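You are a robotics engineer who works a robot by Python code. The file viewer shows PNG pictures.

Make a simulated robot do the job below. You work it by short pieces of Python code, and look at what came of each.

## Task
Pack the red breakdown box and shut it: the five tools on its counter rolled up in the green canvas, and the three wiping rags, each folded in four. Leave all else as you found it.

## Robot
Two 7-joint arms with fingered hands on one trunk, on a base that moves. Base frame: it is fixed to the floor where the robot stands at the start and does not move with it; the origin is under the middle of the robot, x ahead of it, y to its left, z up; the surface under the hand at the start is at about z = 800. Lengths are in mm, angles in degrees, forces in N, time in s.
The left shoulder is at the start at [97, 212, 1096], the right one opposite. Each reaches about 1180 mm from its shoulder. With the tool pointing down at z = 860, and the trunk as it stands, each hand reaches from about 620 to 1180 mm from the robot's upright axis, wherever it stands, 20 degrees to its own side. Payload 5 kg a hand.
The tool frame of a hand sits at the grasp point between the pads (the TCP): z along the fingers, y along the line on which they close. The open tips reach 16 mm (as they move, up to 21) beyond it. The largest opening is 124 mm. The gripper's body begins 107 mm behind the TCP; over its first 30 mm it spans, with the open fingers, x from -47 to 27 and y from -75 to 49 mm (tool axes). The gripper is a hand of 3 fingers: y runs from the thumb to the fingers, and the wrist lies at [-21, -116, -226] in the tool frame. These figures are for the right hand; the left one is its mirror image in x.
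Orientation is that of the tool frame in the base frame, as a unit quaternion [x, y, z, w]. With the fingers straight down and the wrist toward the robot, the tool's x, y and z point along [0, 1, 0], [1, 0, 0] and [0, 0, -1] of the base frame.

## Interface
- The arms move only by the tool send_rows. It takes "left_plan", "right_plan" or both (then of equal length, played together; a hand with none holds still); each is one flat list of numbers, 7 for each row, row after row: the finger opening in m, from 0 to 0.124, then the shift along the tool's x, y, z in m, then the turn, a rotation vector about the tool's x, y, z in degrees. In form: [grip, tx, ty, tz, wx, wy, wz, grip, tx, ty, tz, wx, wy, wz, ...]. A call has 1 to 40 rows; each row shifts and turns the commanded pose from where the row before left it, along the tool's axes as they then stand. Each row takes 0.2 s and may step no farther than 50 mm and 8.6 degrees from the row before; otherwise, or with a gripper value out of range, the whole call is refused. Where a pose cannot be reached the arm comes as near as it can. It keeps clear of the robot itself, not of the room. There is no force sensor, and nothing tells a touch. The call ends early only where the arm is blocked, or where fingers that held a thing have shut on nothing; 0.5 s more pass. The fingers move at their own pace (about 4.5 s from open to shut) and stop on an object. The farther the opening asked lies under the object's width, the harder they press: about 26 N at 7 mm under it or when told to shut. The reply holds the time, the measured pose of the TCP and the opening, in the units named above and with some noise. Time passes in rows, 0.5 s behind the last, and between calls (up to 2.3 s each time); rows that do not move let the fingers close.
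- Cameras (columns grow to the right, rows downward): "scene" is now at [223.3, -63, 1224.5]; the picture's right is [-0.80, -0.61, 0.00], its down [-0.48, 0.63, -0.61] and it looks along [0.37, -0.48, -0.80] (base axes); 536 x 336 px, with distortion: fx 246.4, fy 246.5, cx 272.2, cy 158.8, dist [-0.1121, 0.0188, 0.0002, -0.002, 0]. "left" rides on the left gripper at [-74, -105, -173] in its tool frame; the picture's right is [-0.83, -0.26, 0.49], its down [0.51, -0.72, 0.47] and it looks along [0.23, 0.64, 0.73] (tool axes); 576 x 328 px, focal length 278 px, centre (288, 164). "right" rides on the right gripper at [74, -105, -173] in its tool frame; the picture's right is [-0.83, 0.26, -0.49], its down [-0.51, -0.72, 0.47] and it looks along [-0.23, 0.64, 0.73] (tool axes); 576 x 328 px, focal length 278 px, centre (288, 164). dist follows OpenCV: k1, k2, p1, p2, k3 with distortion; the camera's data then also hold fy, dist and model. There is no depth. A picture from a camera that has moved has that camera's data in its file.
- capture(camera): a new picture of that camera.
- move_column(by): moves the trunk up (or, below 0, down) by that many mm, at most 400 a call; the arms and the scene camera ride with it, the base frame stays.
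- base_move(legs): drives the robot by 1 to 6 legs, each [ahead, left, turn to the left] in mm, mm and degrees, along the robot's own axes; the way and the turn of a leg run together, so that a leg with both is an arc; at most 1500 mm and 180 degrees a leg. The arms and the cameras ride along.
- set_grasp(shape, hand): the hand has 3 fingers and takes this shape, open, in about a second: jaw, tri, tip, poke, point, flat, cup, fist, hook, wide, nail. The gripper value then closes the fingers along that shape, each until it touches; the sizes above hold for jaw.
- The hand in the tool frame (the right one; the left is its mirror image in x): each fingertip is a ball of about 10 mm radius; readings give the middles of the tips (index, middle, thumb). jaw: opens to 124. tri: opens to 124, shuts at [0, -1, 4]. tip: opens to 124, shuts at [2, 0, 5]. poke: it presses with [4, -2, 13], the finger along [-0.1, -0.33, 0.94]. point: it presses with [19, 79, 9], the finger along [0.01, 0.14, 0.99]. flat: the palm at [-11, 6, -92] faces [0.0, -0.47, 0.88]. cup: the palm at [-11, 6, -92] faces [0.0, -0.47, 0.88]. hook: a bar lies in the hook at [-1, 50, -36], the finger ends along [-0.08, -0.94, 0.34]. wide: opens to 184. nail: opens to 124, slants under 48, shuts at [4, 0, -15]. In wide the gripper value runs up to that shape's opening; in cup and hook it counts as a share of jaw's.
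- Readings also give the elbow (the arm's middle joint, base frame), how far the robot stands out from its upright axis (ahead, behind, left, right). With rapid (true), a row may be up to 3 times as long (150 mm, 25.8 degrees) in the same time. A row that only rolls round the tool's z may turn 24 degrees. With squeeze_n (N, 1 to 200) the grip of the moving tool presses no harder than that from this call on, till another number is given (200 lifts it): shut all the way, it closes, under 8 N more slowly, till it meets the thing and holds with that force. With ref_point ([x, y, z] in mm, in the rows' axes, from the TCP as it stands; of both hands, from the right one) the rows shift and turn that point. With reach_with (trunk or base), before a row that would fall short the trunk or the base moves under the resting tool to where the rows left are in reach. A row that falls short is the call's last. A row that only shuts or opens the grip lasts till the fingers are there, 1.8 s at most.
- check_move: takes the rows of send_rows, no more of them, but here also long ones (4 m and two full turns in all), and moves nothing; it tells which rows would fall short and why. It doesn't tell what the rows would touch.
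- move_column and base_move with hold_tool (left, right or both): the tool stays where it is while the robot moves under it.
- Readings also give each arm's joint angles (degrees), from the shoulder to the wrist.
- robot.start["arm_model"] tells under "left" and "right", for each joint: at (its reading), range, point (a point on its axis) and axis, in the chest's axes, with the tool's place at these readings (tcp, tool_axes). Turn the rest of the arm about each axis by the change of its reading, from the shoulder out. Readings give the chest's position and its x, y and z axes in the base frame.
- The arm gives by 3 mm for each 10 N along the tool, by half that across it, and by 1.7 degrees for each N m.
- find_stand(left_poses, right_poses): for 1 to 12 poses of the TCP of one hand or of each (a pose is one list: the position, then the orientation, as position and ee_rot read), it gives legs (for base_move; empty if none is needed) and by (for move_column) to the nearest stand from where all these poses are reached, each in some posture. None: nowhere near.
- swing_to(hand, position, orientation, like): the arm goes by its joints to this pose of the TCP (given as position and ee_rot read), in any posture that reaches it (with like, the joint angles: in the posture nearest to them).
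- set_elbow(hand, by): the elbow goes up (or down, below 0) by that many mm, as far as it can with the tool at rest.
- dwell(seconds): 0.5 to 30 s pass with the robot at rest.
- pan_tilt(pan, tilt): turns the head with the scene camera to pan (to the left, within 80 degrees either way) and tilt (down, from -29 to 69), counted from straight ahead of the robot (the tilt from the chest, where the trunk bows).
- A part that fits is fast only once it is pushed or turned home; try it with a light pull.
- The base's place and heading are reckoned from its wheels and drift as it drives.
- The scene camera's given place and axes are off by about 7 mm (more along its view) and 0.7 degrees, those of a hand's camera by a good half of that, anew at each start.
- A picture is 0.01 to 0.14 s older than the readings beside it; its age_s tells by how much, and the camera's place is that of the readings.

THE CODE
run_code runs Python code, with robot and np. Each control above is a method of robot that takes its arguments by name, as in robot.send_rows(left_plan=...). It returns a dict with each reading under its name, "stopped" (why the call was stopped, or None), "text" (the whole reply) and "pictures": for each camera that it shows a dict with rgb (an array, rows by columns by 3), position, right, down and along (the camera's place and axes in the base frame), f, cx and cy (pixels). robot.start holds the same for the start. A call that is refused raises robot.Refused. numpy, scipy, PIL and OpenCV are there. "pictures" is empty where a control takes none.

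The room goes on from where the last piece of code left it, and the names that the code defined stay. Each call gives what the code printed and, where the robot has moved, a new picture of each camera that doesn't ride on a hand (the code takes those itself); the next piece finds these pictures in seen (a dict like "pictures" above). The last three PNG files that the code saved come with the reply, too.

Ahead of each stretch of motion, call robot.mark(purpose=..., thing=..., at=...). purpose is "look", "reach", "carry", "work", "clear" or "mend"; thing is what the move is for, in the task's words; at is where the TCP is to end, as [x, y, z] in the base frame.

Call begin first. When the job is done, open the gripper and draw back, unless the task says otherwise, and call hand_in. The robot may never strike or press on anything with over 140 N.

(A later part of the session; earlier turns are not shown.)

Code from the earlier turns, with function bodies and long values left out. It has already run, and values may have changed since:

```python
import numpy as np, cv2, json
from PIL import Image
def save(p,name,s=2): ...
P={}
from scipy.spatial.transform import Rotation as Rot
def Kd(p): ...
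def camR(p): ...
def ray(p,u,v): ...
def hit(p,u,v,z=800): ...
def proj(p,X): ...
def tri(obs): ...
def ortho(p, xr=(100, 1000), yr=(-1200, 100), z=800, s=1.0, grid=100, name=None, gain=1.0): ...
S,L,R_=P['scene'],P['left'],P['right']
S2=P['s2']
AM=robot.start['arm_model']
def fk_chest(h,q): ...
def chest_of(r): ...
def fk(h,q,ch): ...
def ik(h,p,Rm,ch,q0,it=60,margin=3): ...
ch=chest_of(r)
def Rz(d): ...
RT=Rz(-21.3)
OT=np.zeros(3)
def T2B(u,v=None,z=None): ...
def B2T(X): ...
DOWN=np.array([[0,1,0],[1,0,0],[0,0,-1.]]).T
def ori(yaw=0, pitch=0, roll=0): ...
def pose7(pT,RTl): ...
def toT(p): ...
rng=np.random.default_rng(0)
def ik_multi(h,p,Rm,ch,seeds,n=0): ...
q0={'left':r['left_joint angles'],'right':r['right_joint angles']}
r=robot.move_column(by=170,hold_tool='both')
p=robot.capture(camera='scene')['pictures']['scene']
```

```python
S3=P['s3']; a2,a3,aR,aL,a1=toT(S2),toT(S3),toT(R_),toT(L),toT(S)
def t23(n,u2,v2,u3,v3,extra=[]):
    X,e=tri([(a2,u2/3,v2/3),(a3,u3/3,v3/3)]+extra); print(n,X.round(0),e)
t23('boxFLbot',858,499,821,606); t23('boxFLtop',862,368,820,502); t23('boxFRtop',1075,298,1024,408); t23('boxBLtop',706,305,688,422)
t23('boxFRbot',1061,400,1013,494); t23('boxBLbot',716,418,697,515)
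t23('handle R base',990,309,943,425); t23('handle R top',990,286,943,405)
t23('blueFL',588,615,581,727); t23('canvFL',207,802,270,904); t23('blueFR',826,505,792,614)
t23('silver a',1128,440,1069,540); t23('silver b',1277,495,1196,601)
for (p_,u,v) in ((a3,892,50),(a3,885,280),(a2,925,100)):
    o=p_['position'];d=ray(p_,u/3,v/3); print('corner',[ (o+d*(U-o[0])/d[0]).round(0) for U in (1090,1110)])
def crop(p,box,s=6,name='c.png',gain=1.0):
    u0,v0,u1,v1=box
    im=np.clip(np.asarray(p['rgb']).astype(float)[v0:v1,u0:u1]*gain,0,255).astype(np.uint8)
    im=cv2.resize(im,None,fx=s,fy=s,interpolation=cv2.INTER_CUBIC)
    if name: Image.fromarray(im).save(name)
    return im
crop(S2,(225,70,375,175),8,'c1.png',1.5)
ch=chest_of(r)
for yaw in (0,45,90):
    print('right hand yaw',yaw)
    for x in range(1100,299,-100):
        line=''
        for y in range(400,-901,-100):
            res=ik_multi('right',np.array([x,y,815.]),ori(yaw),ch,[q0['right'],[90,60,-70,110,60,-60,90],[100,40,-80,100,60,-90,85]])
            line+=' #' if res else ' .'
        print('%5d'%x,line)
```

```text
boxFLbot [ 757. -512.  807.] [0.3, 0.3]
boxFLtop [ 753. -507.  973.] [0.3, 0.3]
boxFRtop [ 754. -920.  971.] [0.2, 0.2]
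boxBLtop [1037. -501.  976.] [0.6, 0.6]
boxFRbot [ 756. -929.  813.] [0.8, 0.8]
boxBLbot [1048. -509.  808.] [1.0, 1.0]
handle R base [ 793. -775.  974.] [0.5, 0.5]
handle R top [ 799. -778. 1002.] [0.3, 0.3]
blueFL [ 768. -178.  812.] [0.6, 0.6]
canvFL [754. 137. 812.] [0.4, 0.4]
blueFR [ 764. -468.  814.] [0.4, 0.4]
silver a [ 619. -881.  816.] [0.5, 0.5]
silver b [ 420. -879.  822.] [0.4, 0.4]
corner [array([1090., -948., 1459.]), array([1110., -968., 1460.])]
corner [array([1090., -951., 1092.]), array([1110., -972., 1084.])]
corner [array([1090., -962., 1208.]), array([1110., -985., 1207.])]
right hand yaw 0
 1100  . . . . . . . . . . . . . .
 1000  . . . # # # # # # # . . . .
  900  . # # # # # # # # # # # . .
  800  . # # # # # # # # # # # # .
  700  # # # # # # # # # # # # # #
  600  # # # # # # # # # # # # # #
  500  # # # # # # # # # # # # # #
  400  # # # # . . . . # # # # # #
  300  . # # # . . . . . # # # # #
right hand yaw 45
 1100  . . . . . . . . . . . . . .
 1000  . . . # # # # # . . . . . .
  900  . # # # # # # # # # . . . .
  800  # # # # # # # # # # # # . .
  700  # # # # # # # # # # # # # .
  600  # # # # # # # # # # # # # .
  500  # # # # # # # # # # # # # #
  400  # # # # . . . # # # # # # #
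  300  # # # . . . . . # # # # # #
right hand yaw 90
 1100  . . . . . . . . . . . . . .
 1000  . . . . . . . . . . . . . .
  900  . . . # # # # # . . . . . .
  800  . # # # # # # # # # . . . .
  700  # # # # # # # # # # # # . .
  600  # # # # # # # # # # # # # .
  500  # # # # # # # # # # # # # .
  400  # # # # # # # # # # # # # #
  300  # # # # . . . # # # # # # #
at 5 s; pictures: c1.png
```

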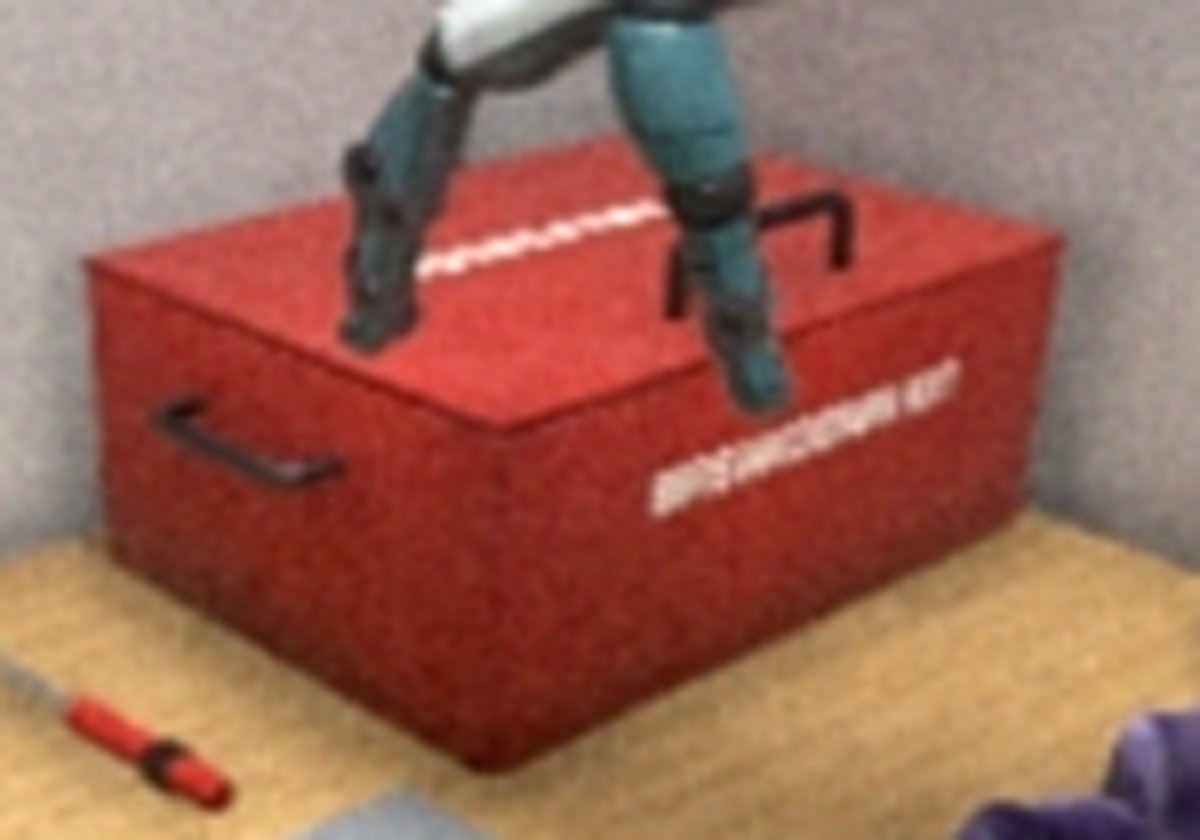

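```python
def leg_to(r,uT,vT,headT=0.0):
    x,y,h=r['robot x, y, heading']; g=T2B(uT,vT,0); dth=(headT-21.3)-h
    d=Rz(-(h+dth/2))@np.array([g[0]-x,g[1]-y,0]); s=np.sinc(np.radians(dth)/2/np.pi)
    return [float(d[0]/s),float(d[1]/s),float(dth)]
lg=leg_to(r,-55,-160); print(lg)
robot.mark(purpose="reach",thing="red breakdown box",at=[476,-685,1026])
r=robot.base_move(legs=[lg],hold_tool='both')
print(r['text'])
r=robot.pan_tilt(pan=-12,tilt=45)
p=robot.capture(camera='scene')['pictures']['scene']; P['s4']=p; print(p['position'],p['along'])
save(p,'scene.png',3)
a=ortho(toT(p),xr=(300,1150),yr=(-1050,450),z=808,name='o1.png')
```

```text
[-84.912699898488, -151.141114113932, -21.2]
t: 8.4
left_position: [655.5, -5.7, 1005.8]
left_ee_rot: [0.709, 0.705, -0.001, 0.001]
left_grip_width: 123.8
left_shape: jaw
left_fingertips: [[-8.8, 71.2, 3.7], [15.8, 72.3, 5.2], [-0.2, -71.9, 2.5]]
left_joint angles: [113.4, 70.4, -92.2, 122.6, 51.7, -75.9, 76.0]
left_elbow: [360.9, 420.9, 1254.9]
right_position: [473.7, -684.5, 1026.5]
right_ee_rot: [0.71, 0.705, 0.005, 0.0]
right_grip_width: 123.8
right_shape: jaw
right_fingertips: [[9.2, 71.1, 4.6], [-16.1, 72.1, 5.2], [-0.3, -71.4, 2.1]]
right_joint angles: [-8.4, 144.8, -0.3, 110.3, -36.2, 3.6, 169.0]
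right_elbow: [49.0, -674.1, 1569.0]
trunk travel left (down, up): [-455.0, 108.0]
robot x, y, heading: [-93.0, -113.7, -18.6]
stands out: [820.0, 260.0, 730.0, 570.0]
chest position: [-46.9, -128.3, 1271.2]
chest axes: [[0.8589, -0.2864, -0.4246], [0.3165, 0.9486, 0.0003], [0.4027, -0.1347, 0.9054]]
head pan, tilt: [-62.1, 30.1]
cut short: leg 1
[ 102.6 -197.2 1415.3] [ 0.6084 -0.3594 -0.7076]
at 10 s; pictures: scene, scene.png, o1.png
```

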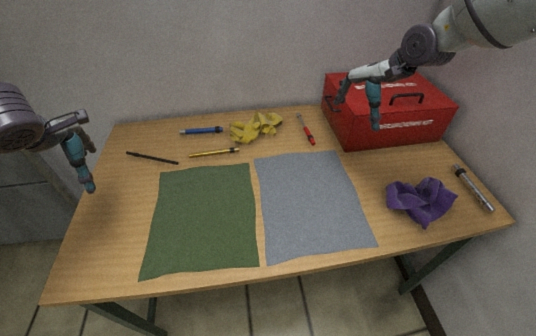

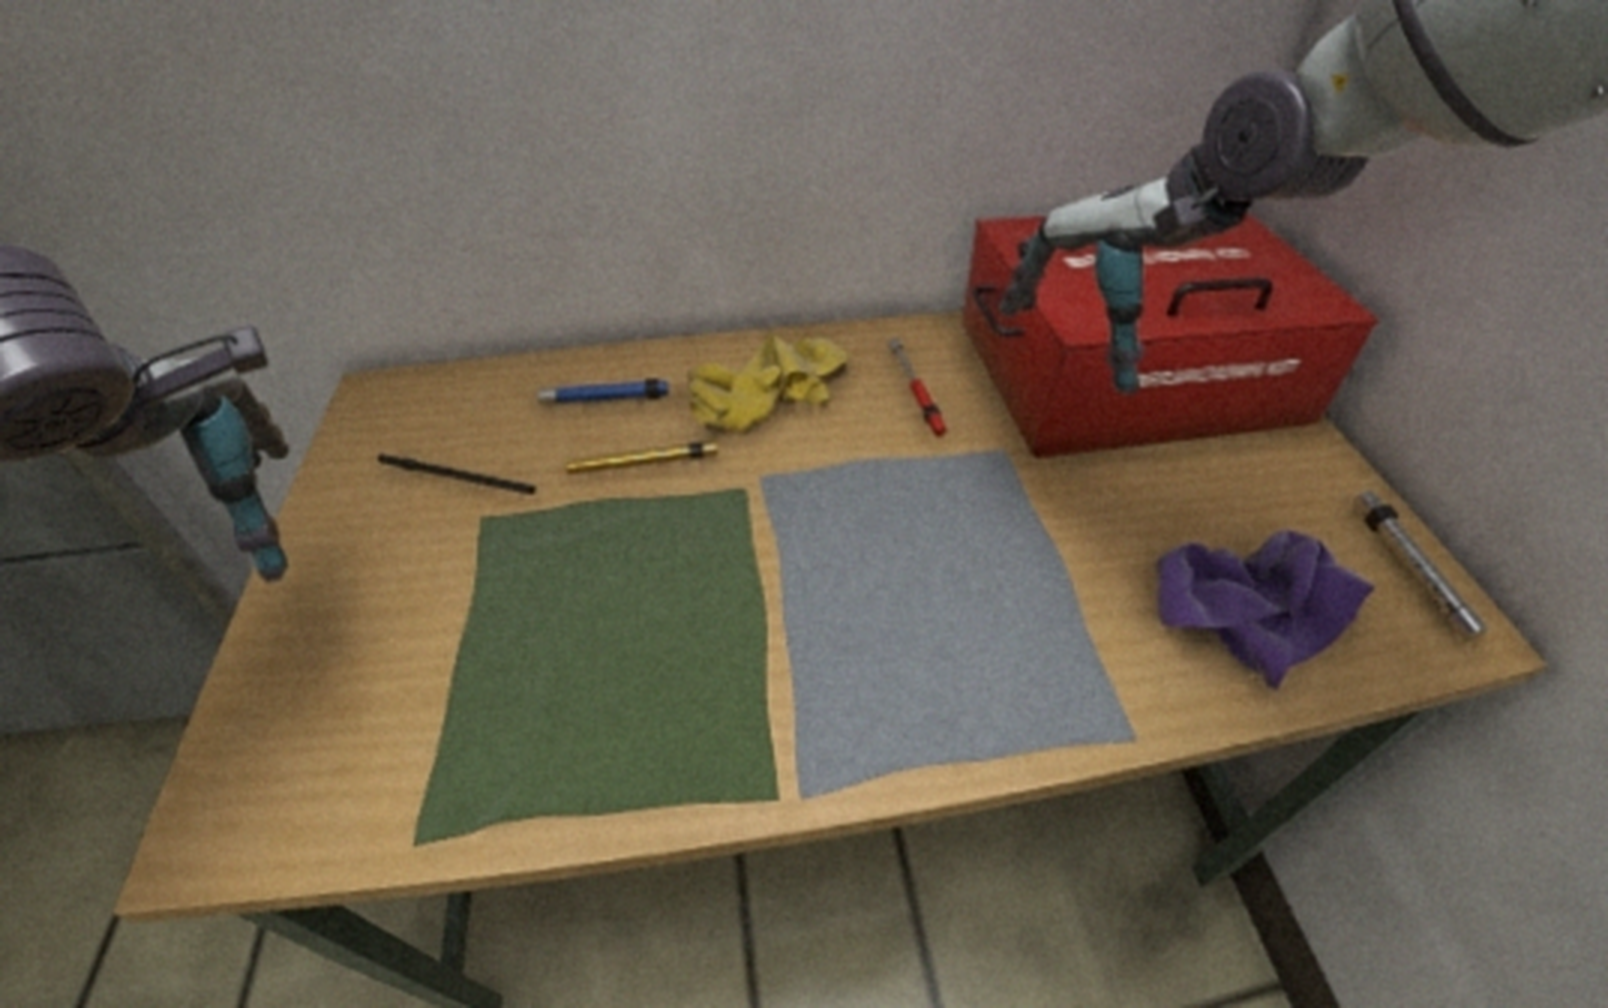

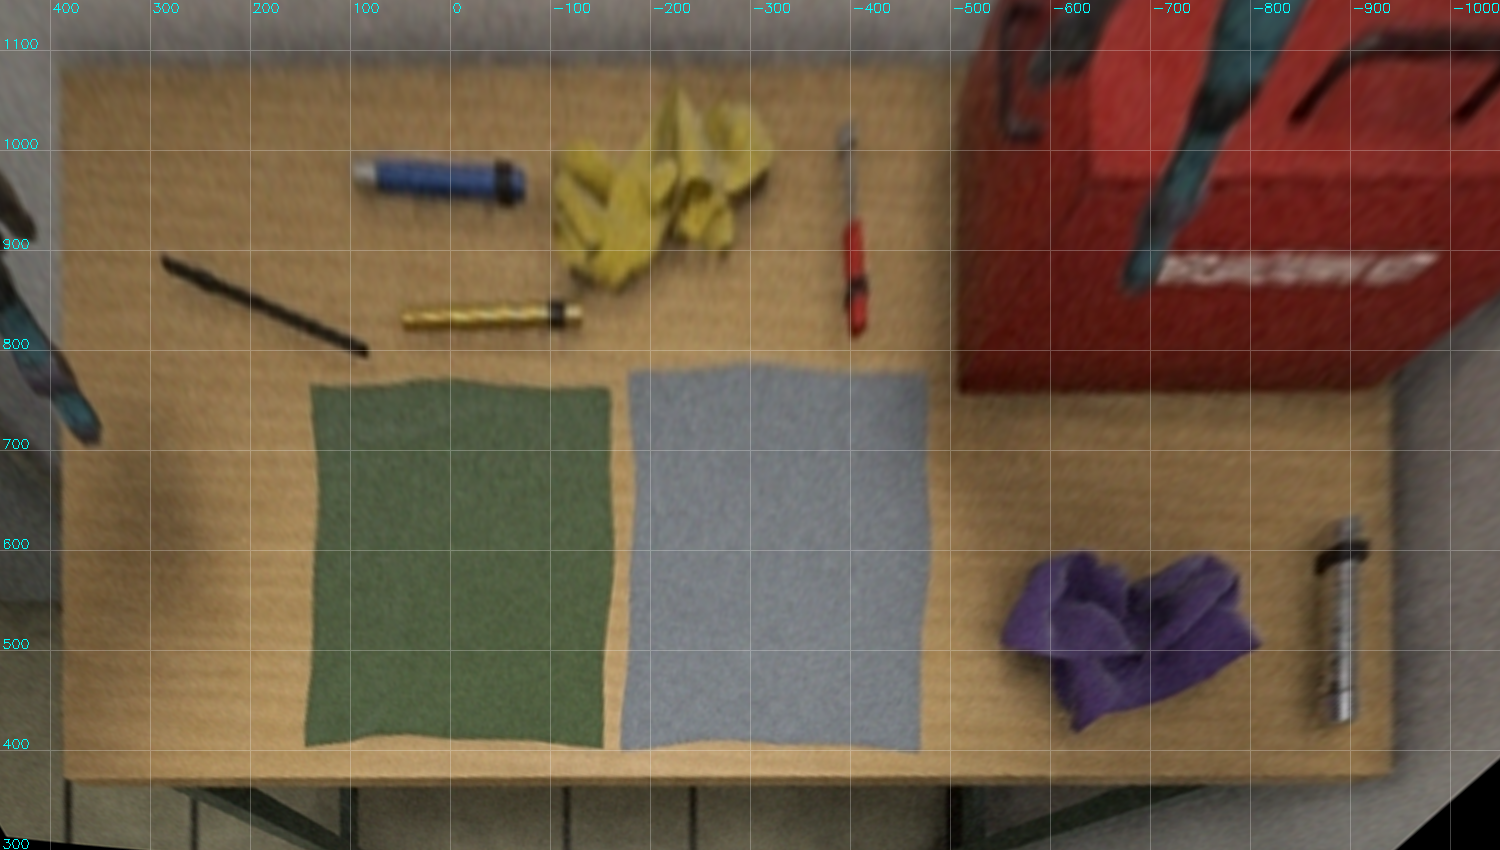

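```python
S4=P['s4']; a4=toT(S4)
for n,(u,v,z) in {'rskirt1':(1185,778,0),'rskirt2':(1283,1003,0),'rskirt top':(1332,1000,70),'back floor1':(5,738,0),'back floor2':(188,718,0),'leg':(1208,880,0)}.items():
    print(n,hit(a4,u/3,v/3,z).round(0))
def tt(n,obs):
    X,e=tri([(p_,u/3,v/3) for p_,u,v in obs]); print(n,X.round(0),e); return X
tt('FLtop',[(a2,862,368),(a3,820,502),(a4,1063,345)])
tt('FRtop',[(a2,1075,298),(a3,1024,408),(a4,1378,320)])
tt('BLtop',[(a2,706,305),(a3,688,422),(a4,976,221)])
tt('hRbase',[(a2,990,309),(a3,943,425),(a4,1261,306)])
tt('hLbase',[(a2,928,328),(a4,1173,314)])
tt('hRtop',[(a2,988,287),(a3,941,406),(a4,1267,283)])
P['r2']=robot.capture(camera='right')['pictures']['right']
crop(S4,(310,60,470,160),8,'c1.png',1.6)
ch=chest_of(r)
def chT(ch): return B2T(ch[0]),RT.T@ch[1]
cT=chT(ch); print(cT)
# self-motion family at the handle pose
sols=[]
rg=np.array(AM['right']['range'])
for k in range(60):
    s=rg[:,0]+(rg[:,1]-rg[:,0])*rng.random(7)
    q,ep,er,pts=ik('right',np.array([797,-715,1060.]),ori(0,0),cT,s)
    if ep<1.5 and er<0.6: sols.append((pts[3][2],q.round(0),pts[3].round(0)))
for s in sorted(sols,key=lambda t:t[0]): print(s[1],s[2])
```

```text
rskirt1 [ 606. -963.    0.]
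rskirt2 [ 198. -951.   -0.]
rskirt top [ 180. -995.   70.]
back floor1 [1043. 1530.    0.]
back floor2 [1047. 1100.    0.]
leg [ 415. -916.    0.]
FLtop [ 750. -503.  975.] [1.0, 0.5, 1.0]
FRtop [ 754. -919.  972.] [0.7, 0.3, 1.0]
BLtop [1040. -503.  974.] [0.7, 0.6, 0.3]
hRbase [ 794. -777.  974.] [1.2, 0.7, 1.7]
hLbase [ 797. -661.  971.] [0.1, 0.1]
hRtop [ 801. -777. 1001.] [0.9, 0.6, 1.2]
(array([   3.17251542, -136.14765935, 1271.2       ]), array([[ 0.90411473, -0.04969984,  0.42442202],
       [ 0.04499429,  0.99877131,  0.0211141 ],
       [-0.4249    ,  0.        ,  0.9052    ]]))
[  74.   28.   20.   79. -160.   99.  158.] [ 379. -563. 1012.]
[  73.   30.   18.   79. -157.   98.  161.] [ 369. -579. 1013.]
[ 72.  34.  13.  79.  28. -96. -15.] [ 355. -603. 1017.]
[ 71.  35.  12.  79.  30. -96. -14.] [ 351. -610. 1019.]
[  71.   36.   11.   79. -149.   95.  166.] [ 347. -615. 1021.]
[  71.   37.    9.   79. -147.   95.  168.] [ 342. -624. 1024.]
[  71.   38.    8.   79. -146.   94.  169.] [ 337. -632. 1027.]
[  71.   38.    8.   79. -146.   94.  169.] [ 337. -632. 1027.]
[ 72.  54. -14.  79.  54. -82.   1.] [ 283. -718. 1092.]
[ 97.   1.  62.  79. 149.  95. 121.] [ 493. -366. 1131.]
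[ 99.   0.  64.  79. 147.  94. 119.] [ 496. -360. 1142.]
[105.  -2.  73.  79. 139.  90. 114.] [ 505. -342. 1185.]
[  99.   70.  -65.   79. -104.   62. -169.] [ 244. -775. 1224.]
[  99.   70.  -65.   79. -104.   62. -169.] [ 244. -775. 1225.]
[  99.   70.  -65.   79. -104.   62. -169.] [ 244. -775. 1225.]
[103.  71. -70.  79.  77. -61.  11.] [ 243. -777. 1233.]
[-63. 109.  90.  79.  83. -56.  12.] [ 240. -779. 1269.]
[-63. 109.  90.  79.  83. -56.  12.] [ 240. -779. 1269.]
[117.  -4.  89.  79. 124.  80. 105.] [ 511. -327. 1275.]
[-44. 110.  63.  79.  91. -49.  13.] [ 241. -775. 1318.]
[ 144.   68. -127.   79.   95.  -45.   13.] [ 243. -770. 1340.]
[ 144.   68. -127.   79.   95.  -45.   13.] [ 243. -770. 1341.]
[ 145.   68. -129.   79.   95.  -45.   13.] [ 243. -769. 1345.]
[ 146.   67. -132.   79.  -84.   44. -168.] [ 244. -768. 1350.]
[ 150.   66. -137.   79.   99.  -42.   12.] [ 246. -764. 1365.]
[-30. 114.  42.  79.  99. -42.  12.] [ 246. -763. 1366.]
[ 153.   64. -143.   79.  102.  -40.   11.] [ 249. -759. 1379.]
[ 153.   64. -143.   79.  -78.   40. -169.] [ 249. -758. 1380.]
[131.  -2. 109.  79. 108.  66.  98.] [ 497. -345. 1381.]
[ -26.  116.   35.   79.  -77.   39. -169.] [ 250. -756. 1385.]
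[ -25.  117.   34.   79.  -76.   38. -169.] [ 250. -755. 1387.]
[-20. 122.  21.  79. 114. -32.   7.] [ 261. -735. 1426.]
[-18. 124.  17.  79. 119. -30.   5.] [ 266. -727. 1439.]
[142.   4. 125.  79. -85. -53. -85.] [ 468. -388. 1458.]
[142.   4. 125.  79.  94.  53.  95.] [ 467. -390. 1460.]
[-17. 128.  10.  79. 129. -26.  -0.] [ 277. -707. 1464.]
[-16. 134.   2.  79. -34.  22. 169.] [ 292. -679. 1490.]
[-16. 134.   2.  79. -34.  22. 169.] [ 292. -679. 1490.]
[-16. 134.   2.  79. -34.  22. 169.] [ 293. -679. 1491.]
[-16. 134.   2.  79. -34.  22. 169.] [ 293. -678. 1491.]
[-16. 134.   1.  79. -32.  22. 167.] [ 295. -675. 1493.]
[148.   9. 135.  79. -96. -44. -85.] [ 442. -429. 1497.]
[-16. 140.  -5.  79. -12.  20. 152.] [ 312. -646. 1513.]
[152.  14. 141.  79.  76.  38.  97.] [ 422. -462. 1517.]
[153.  15. 143.  79.  73.  37.  98.] [ 416. -472. 1522.]
[ 153.   15.  144.   79. -107.  -36.  -82.] [ 415. -473. 1523.]
[154.  15. 144.  79.  72.  36.  98.] [ 413. -475. 1523.]
[154.  15. 144.  79.  72.  36.  98.] [ 413. -475. 1523.]
[154.  15. 144.  79.  72.  36.  98.] [ 413. -475. 1523.]
[-17. 144. -10.  79.   7.  20. 139.] [ 327. -620. 1525.]
at 10 s; pictures: c1.png
```

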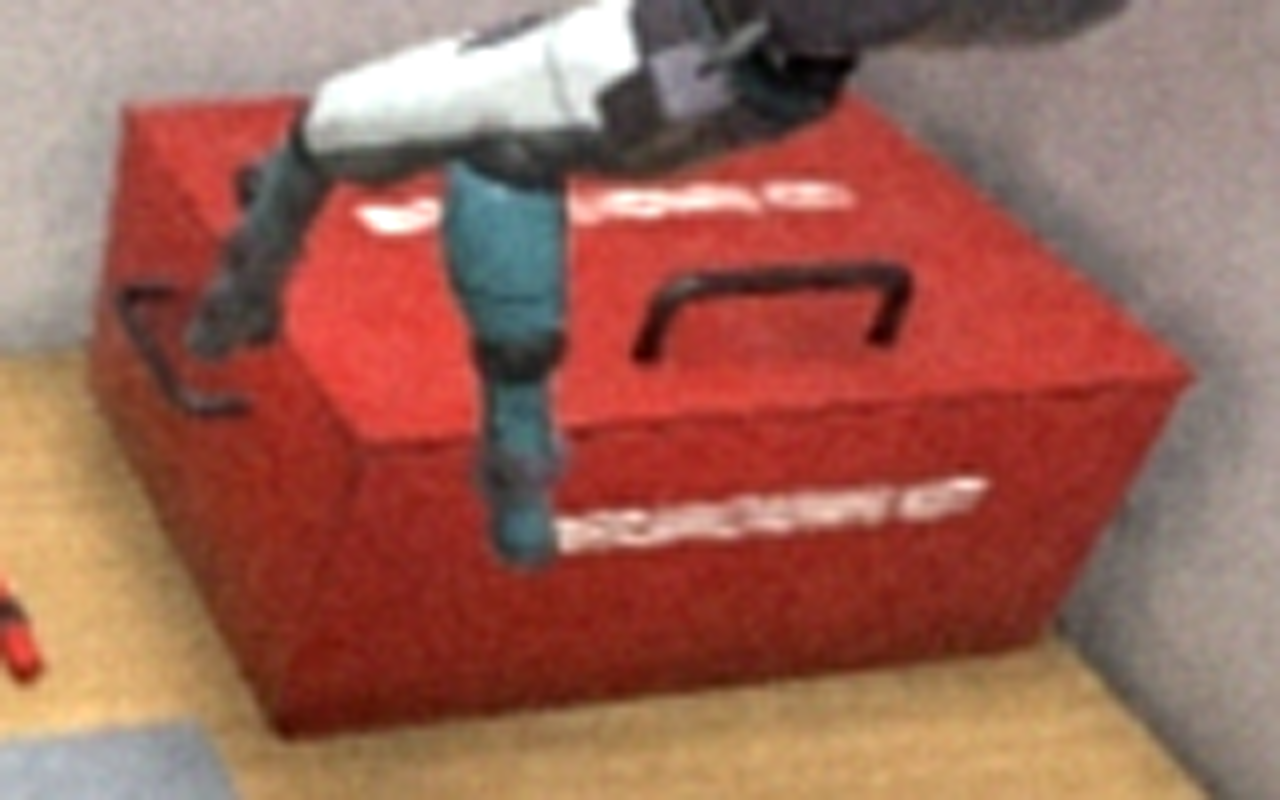

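```python
from scipy.interpolate import PchipInterpolator
def ypr(RTl):
    e=Rot.from_matrix(RTl@DOWN.T).as_euler('ZXY',degrees=True); return np.array([e[0],-e[2],e[1]])
def meas(r,h):
    p=B2T(r[h+'_position']); Rm=RT.T@Rot.from_quat(r[h+'_ee_rot']).as_matrix()
    return np.r_[p,ypr(Rm),r[h+'_grip_width']]
CMD={}
def sync(r,hs=('left','right'),grip=False):
    for h in hs:
        m=meas(r,h)
        if h in CMD and not grip: m[6]=CMD[h][6]
        CMD[h]=m
sync(r); print(CMD)
def fill(h,wps):
    out=[CMD[h].copy()]
    for w in wps:
        w=list(w)+[None]*(7-len(w))
        out.append(np.array([out[-1][i] if w[i] is None else w[i] for i in range(7)],float))
    return np.array(out)
def plan(left=None,right=None,v=45,w=8.0,lin=False,ease=True,hold=0):
    W={h:fill(h,x) for h,x in (('left',left),('right',right)) if x is not None}
    n=len(next(iter(W.values())))-1
    assert all(len(x)==n+1 for x in W.values())
    v=np.broadcast_to(np.array(v,float),(n,)); w=np.broadcast_to(np.array(w,float),(n,))
    dur=np.zeros(n)
    for x in W.values():
        d=np.diff(x,axis=0)
        dur=np.maximum(dur,np.maximum(np.linalg.norm(d[:,:3],axis=1)/45,np.linalg.norm(d[:,3:6],axis=1)/8))
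    dur=np.maximum(dur,0.05)**0.75
    tk=np.r_[0,np.cumsum(dur)]
    ts=np.unique(np.concatenate([np.linspace(tk[i],tk[i+1],80) for i in range(n)]))
    seg=np.clip(np.searchsorted(tk,(ts[1:]+ts[:-1])/2)-1,0,n-1)
    F={h:((lambda t,x=x:np.stack([np.interp(t,tk,x[:,i]) for i in range(7)],-1)) if (lin or n==1) else PchipInterpolator(tk,x)) for h,x in W.items()}
    cost=np.full(len(ts)-1,1e-9)
    for h in W:
        D=F[h](ts); Rs=Rot.from_euler('ZXY',np.stack([D[:,3],D[:,5],-D[:,4]],1),degrees=True)
        ang=np.degrees((Rs[:-1].inv()*Rs[1:]).magnitude())
        cost=np.maximum(cost,np.maximum(np.linalg.norm(np.diff(D[:,:3],axis=0),axis=1)/v[seg],ang/w[seg]))
    cum=np.r_[0,np.cumsum(cost)]; tot=cum[-1]
    if ease and tot>2.5:
        N=int(np.ceil(tot-1.1)); st=np.r_[0.55,np.ones(N),0.55]
    else: st=np.ones(max(1,int(np.ceil(tot))))
    s=np.cumsum(st)/st.sum()*tot
    tt_=np.interp(s,cum,ts); tt_[-1]=tk[-1]
    out={}
    for h in W:
        D=F[h](tt_); D[-1]=W[h][-1]
        if hold: D=np.vstack([D,np.repeat(D[-1:],hold,0)])
        out[h]=D
    return out
def rows_of(start,D):
    rows=[];prev=start
    for d in D:
        R0=ori(*prev[3:6]);R1=ori(*d[3:6])
        rows+= [float(np.clip(d[6],0,GMAX))/1000]+list(map(float,R0.T@(d[:3]-prev[:3])/1000))+list(map(float,Rot.from_matrix(R0.T@R1).as_rotvec(degrees=True)))
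        prev=d
    return rows
GMAX=124
LOG=[]
def status(r,hs=('left','right')):
    for h in hs:
        m=meas(r,h); e=m-CMD[h]
        print(h,'at',m.round(1).tolist(),'err',e[:6].round(1).tolist(),'q',np.round(r[h+'_joint angles']).astype(int).tolist(),'elb',B2T(r[h+'_elbow']).round(0).tolist())
def run(pl,quiet=False,**kw):
    global r
    N=len(next(iter(pl.values())))
    for i in range(0,N,40):
        args={h+'_plan':rows_of(CMD[h],D[i:i+40]) for h,D in pl.items()}
        r=robot.send_rows(**args,**kw)
        for h,D in pl.items(): CMD[h]=D[i:i+40][-1].copy()
        LOG.append({k:v for k,v in r.items() if k!='pictures'})
        extra=[l for l in r['text'].split('\n') if l.split(':')[0] not in KNOWN]
        if r['stopped'] or extra: print('STOP:',r['stopped'],extra)
        if r['stopped']:
            status(r,pl.keys()); raise RuntimeError('stopped '+str(r['stopped']))
    if not quiet: status(r,pl.keys())
    return r
KNOWN=set(robot.start.keys())
def check(pl):
    N=len(next(iter(pl.values()))); k=int(np.ceil(N/40))
    idx=sorted(set(list(range(k-1,N,k))+[N-1]))[-40:]
    res=robot.check_move(**{h+'_plan':rows_of(CMD[h],D[idx]) for h,D in pl.items()})
    print('check(%d rows):'%N,res['text']); return res
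def go(left=None,right=None,v=45,w=8.0,lin=False,ease=True,hold=0,quiet=False,**kw):
    return run(plan(left,right,v,w,lin,ease,hold),quiet,**kw)
def mark(purpose,thing,pT): robot.mark(purpose=purpose,thing=thing,at=[float(round(x)) for x in T2B(pT[:3])])
PICS=[]
def cap(c,name=None,s=2,gain=1.0):
    rr=robot.capture(camera=c); p=toT(rr['pictures'][c]); p['cam']=c; p['r']={k:v for k,v in r.items() if k not in('pictures','text')}; p['id']=len(PICS)
    PICS.append(p)
    if name:
        im=np.clip(np.asarray(p['rgb']).astype(float)*gain,0,255).astype(np.uint8)
        Image.fromarray(cv2.resize(im,None,fx=s,fy=s,interpolation=cv2.INTER_CUBIC)).save(name)
    return p
qa=np.array(r['right_joint angles'])
for tgt,o in (([680,-640,1130],(0,15,0)),):
    qb,ep,er,pts=ik('right',np.array(tgt,float),ori(*o),cT,[95,80,-70,100,70,-65,30]); print(qb.round(0),ep,pts[3].round(0))
    for s in np.linspace(0,1,9):
        p_,Rm,pts,_=fk('right',qa+(qb-qa)*s,cT); print(round(s,2),p_.round(0),ypr(Rm).round(0),'wrist',pts[5].round(0),'elbow',pts[3].round(0))
```

```text
{'left': array([ 6.13037314e+02,  2.33002686e+02,  1.00550000e+03,  2.09758954e+01,
       -8.08108347e-02, -8.12692545e-02,  1.23800000e+02]), 'right': array([ 6.90194459e+02, -4.65375224e+02,  1.02650000e+03,  2.08965153e+01,
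        4.03484735e-01,  4.06336158e-01,  1.23800000e+02])}
[ 98.  89. -65. 112.  66. -51.  34.] 0.0011613858108915633 [ 100. -822. 1264.]
0.0 [ 690. -465. 1027.] [21.  0.  0.] wrist [ 588. -528. 1251.] elbow [ 291. -610. 1569.]
0.12 [ 714. -560. 1123.] [13. 15. -3.] wrist [ 550. -611. 1311.] elbow [ 202. -664. 1580.]
0.25 [ 711. -655. 1194.] [ 4. 28. -4.] wrist [ 504. -679. 1341.] elbow [ 121. -712. 1561.]
0.38 [ 690. -739. 1230.] [-7. 36. -3.] wrist [ 464. -727. 1345.] elbow [  57. -752. 1519.]
0.5 [ 666. -797. 1227.] [-16.  38.  -1.] wrist [ 439. -754. 1332.] elbow [  16. -784. 1460.]
0.62 [ 654. -817. 1197.] [-20.  36.   1.] wrist [ 434. -760. 1312.] elbow [   2. -807. 1395.]
0.75 [ 656. -792. 1159.] [-20.  29.   2.] wrist [ 449. -744. 1298.] elbow [  14. -821. 1335.]
0.88 [ 669. -729. 1133.] [-13.  22.   1.] wrist [ 477. -710. 1298.] elbow [  49. -825. 1289.]
1.0 [ 680. -640. 1130.] [-0. 15. -0.] wrist [ 510. -661. 1318.] elbow [ 100. -822. 1264.]
at 10 s; pictures: none, as the robot has not moved
```

```python
tg=np.array([700,-680,1120.]);o=(0,20,0)
qb,ep,er,pts=ik('right',tg,ori(*o),cT,[95,80,-65,105,66,-55,30]); print(qb.round(0),pts[3].round(0))
mark('reach','lid handle of the red breakdown box',tg)
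p7=pose7(tg,ori(*o))
r=robot.swing_to(hand='right',position=p7[:3],orientation=p7[3:],like=[float(x) for x in qb])
print(r['text'])
CMD['right']=np.r_[tg,o,124.]; status(r)
pr=cap('right','right.png',2,1.4); ps=cap('scene','scene.png',3)
```

```text
[ 93.  90. -64. 108.  65. -41.  32.] [  89. -823. 1266.]
t: 16.2
left_position: [655.8, -5.7, 1005.5]
left_ee_rot: [0.709, 0.705, -0.001, 0.0]
left_grip_width: 123.8
left_shape: jaw
left_fingertips: [[-8.8, 71.2, 3.7], [15.8, 72.3, 5.2], [-0.2, -71.9, 2.5]]
left_joint angles: [113.4, 70.4, -92.1, 122.6, 51.8, -76.0, 75.9]
left_elbow: [360.9, 420.9, 1254.9]
right_position: [405.5, -888.1, 1119.6]
right_ee_rot: [0.813, 0.555, 0.098, 0.145]
right_grip_width: 123.8
right_shape: jaw
right_fingertips: [[9.2, 71.1, 4.6], [-16.1, 72.1, 5.2], [-0.3, -71.4, 2.1]]
right_joint angles: [83.3, 90.4, -54.7, 108.2, 64.3, -41.0, 32.5]
right_elbow: [-216.9, -799.0, 1265.9]
trunk travel left (down, up): [-455.0, 108.0]
robot x, y, heading: [-93.0, -113.7, -18.6]
stands out: [800.0, 260.0, 730.0, 760.0]
chest position: [-46.3, -128.4, 1270.9]
chest axes: [[0.8584, -0.2863, -0.4257], [0.3165, 0.9486, 0.0], [0.4038, -0.1347, 0.9049]]
head pan, tilt: [-12.1, 45.0]
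left at [613.1, 232.9, 1005.5, 21.0, -0.1, -0.1, 123.8] err [0.0, -0.1, 0.0, 0.0, 0.0, 0.0] q [113, 70, -92, 123, 52, -76, 76] elb [183.0, 523.0, 1255.0]
right at [700.4, -680.1, 1119.6, -0.1, 20.2, -0.1, 123.8] err [0.4, -0.1, -0.4, -0.1, 0.2, -0.1] q [83, 90, -55, 108, 64, -41, 32] elb [88.0, -823.0, 1266.0]
at 16 s; pictures: scene, right.png, scene.png
```

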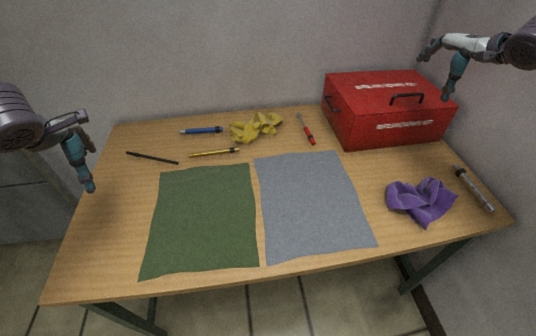

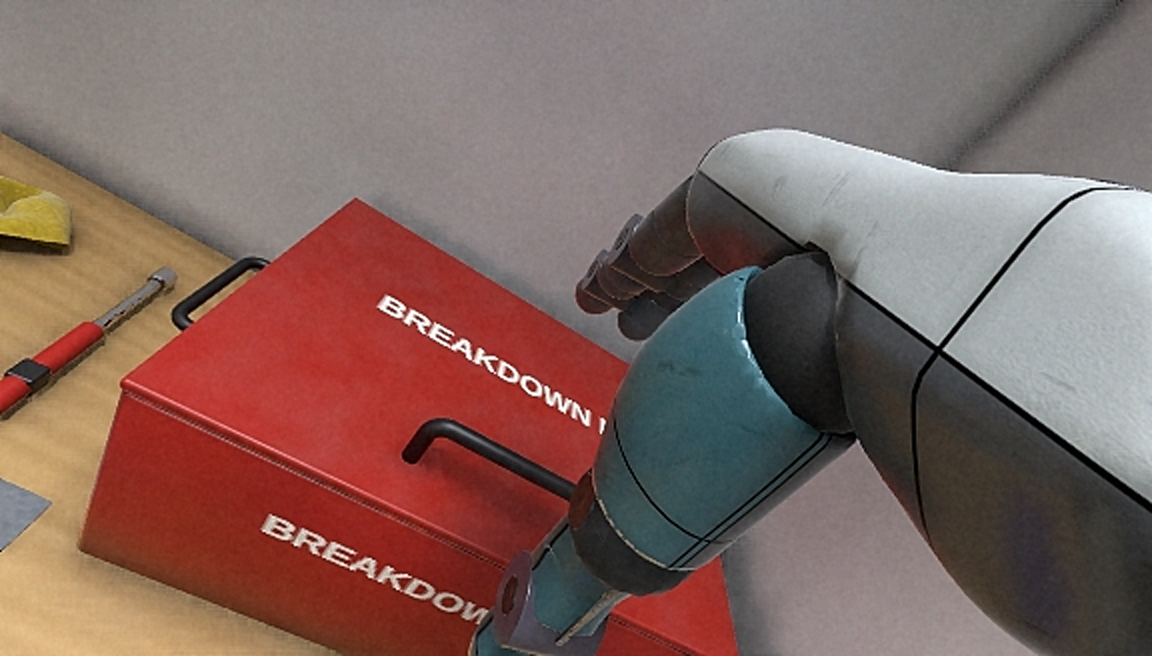

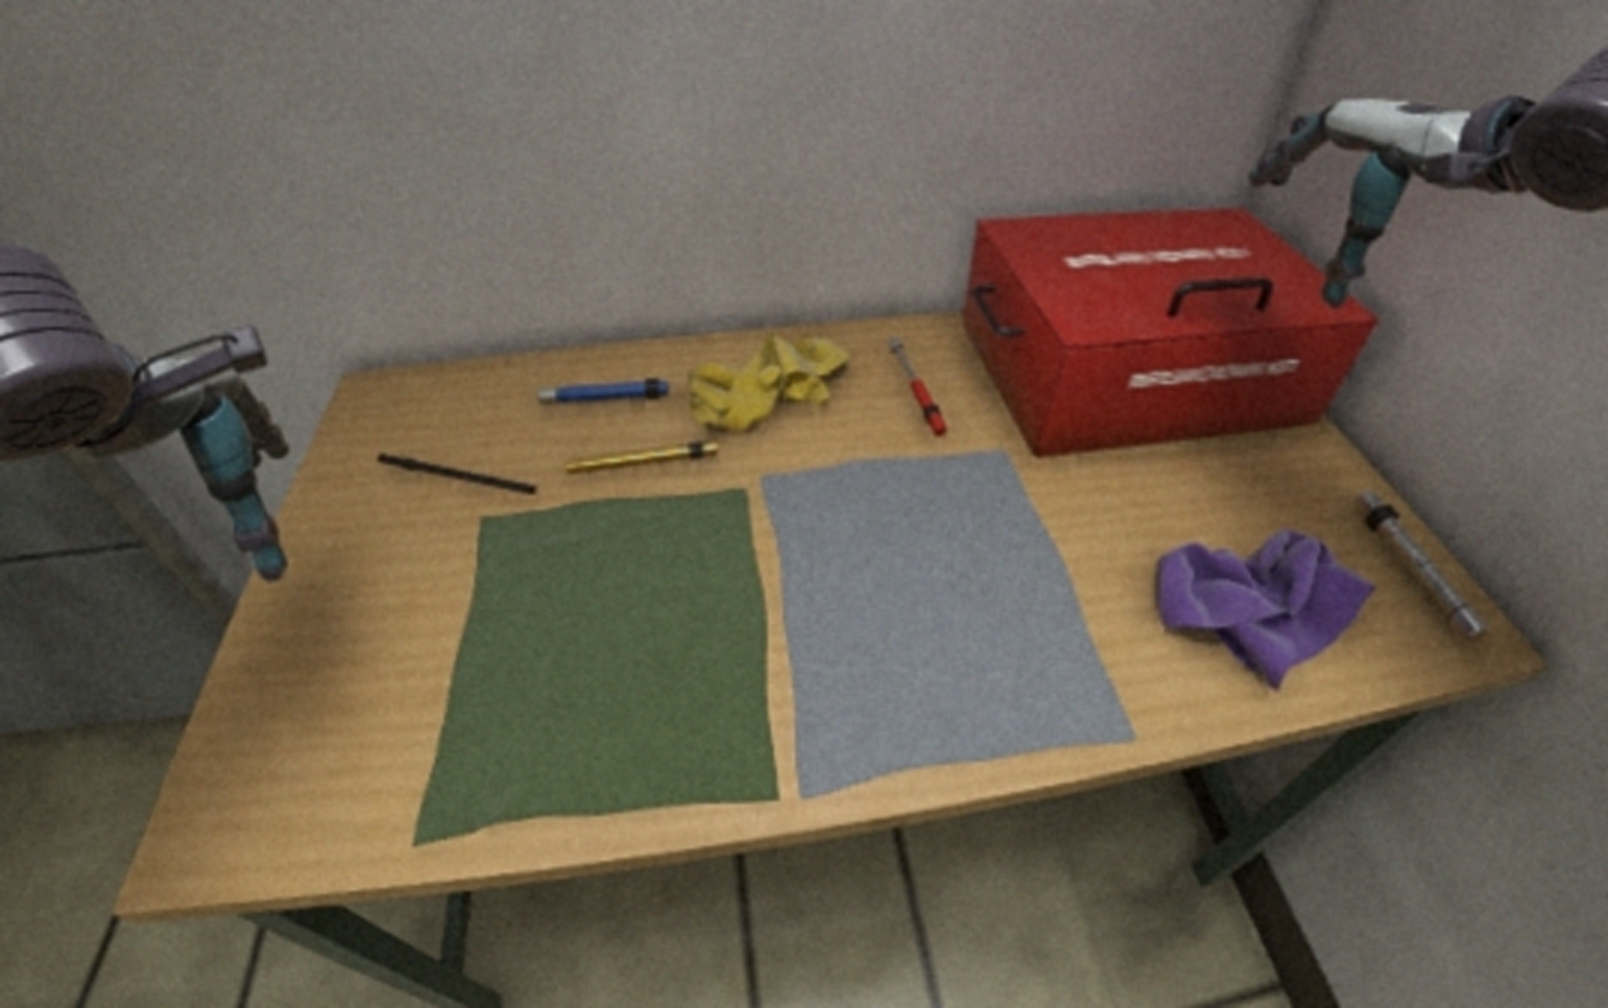

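```python
def tips(rd,h):
    p=B2T(rd[h+'_position']); Rm=RT.T@Rot.from_quat(rd[h+'_ee_rot']).as_matrix()
    return np.array(rd[h+'_fingertips'])@Rm.T+p
def view(p,box=None,s=3,name='c.png',gain=1.0,pts=None,tipsof=(),ticks=True):
    H,W_=p['rgb'].shape[:2]
    u0,v0,u1,v1=box or (0,0,W_,H)
    u0=max(0,int(u0));v0=max(0,int(v0));u1=min(W_,int(u1));v1=min(H,int(v1))
    im=crop(p,(u0,v0,u1,v1),s,None,gain).copy()
    for h in tipsof:
        for X in tips(p['r'],h):
            uv=proj(p,X)[0]; d=(X-p['position'])@p['along']
            if uv[0]>-1000: cv2.circle(im,(int((uv[0]-u0)*s),int((uv[1]-v0)*s)),int(10*p['f']/d*s*np.linalg.norm(X-p['position'])/d),(0,255,0),1)
    if pts is not None:
        for uv in proj(p,pts): cv2.drawMarker(im,(int((uv[0]-u0)*s),int((uv[1]-v0)*s)),(0,255,255),cv2.MARKER_CROSS,9,1)
    if ticks:
        st=10 if s>=6 else (20 if s>=3 else 50)
        for u in range((u0//st+1)*st,u1,st):
            cv2.line(im,(int((u-u0)*s),0),(int((u-u0)*s),6),(255,255,0),1); cv2.putText(im,str(u),(int((u-u0)*s)-10,18),0,0.35,(255,255,0),1)
        for v in range((v0//st+1)*st,v1,st):
            cv2.line(im,(0,int((v-v0)*s)),(6,int((v-v0)*s)),(255,255,0),1); cv2.putText(im,str(v),(8,int((v-v0)*s)+4),0,0.35,(255,255,0),1)
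    if name: Image.fromarray(im).save(name)
    return im
def hcat(ims,name):
    H=max(i.shape[0] for i in ims); Image.fromarray(np.hstack([np.pad(i,((0,H-i.shape[0]),(0,4),(0,0))) for i in ims])).save(name)
pl_=cap('left')
hcat([view(pr,(270,110,350,190),8,None,1.8,tipsof=['right']),view(pl_,(220,110,300,190),8,None,1.8,tipsof=['left'])],'c1.png')
hcat([view(ps,(405,35,470,110),10,None,1.4,tipsof=['right']),view(ps,(55,125,115,200),10,None,1.4,tipsof=['left'])],'c2.png')
view(pl_,None,2,'c3.png')
for p_,h in ((pr,'right'),(pl_,'left'),(ps,'right'),(ps,'left')): print(h,proj(p_,tips(p_['r'],h)).round(1).tolist())
```

```text
right [[300.5, 152.6], [322.3, 165.9], [260.1, 324.4]]
left [[274.4, 152.9], [253.9, 166.2], [316.0, 324.6]]
right [[416.6, 60.7], [423.6, 60.5], [441.7, 98.9]]
left [[90.4, 150.1], [81.1, 153.6], [87.9, 188.8]]
at 16 s; pictures: c1.png, c2.png, c3.png
```

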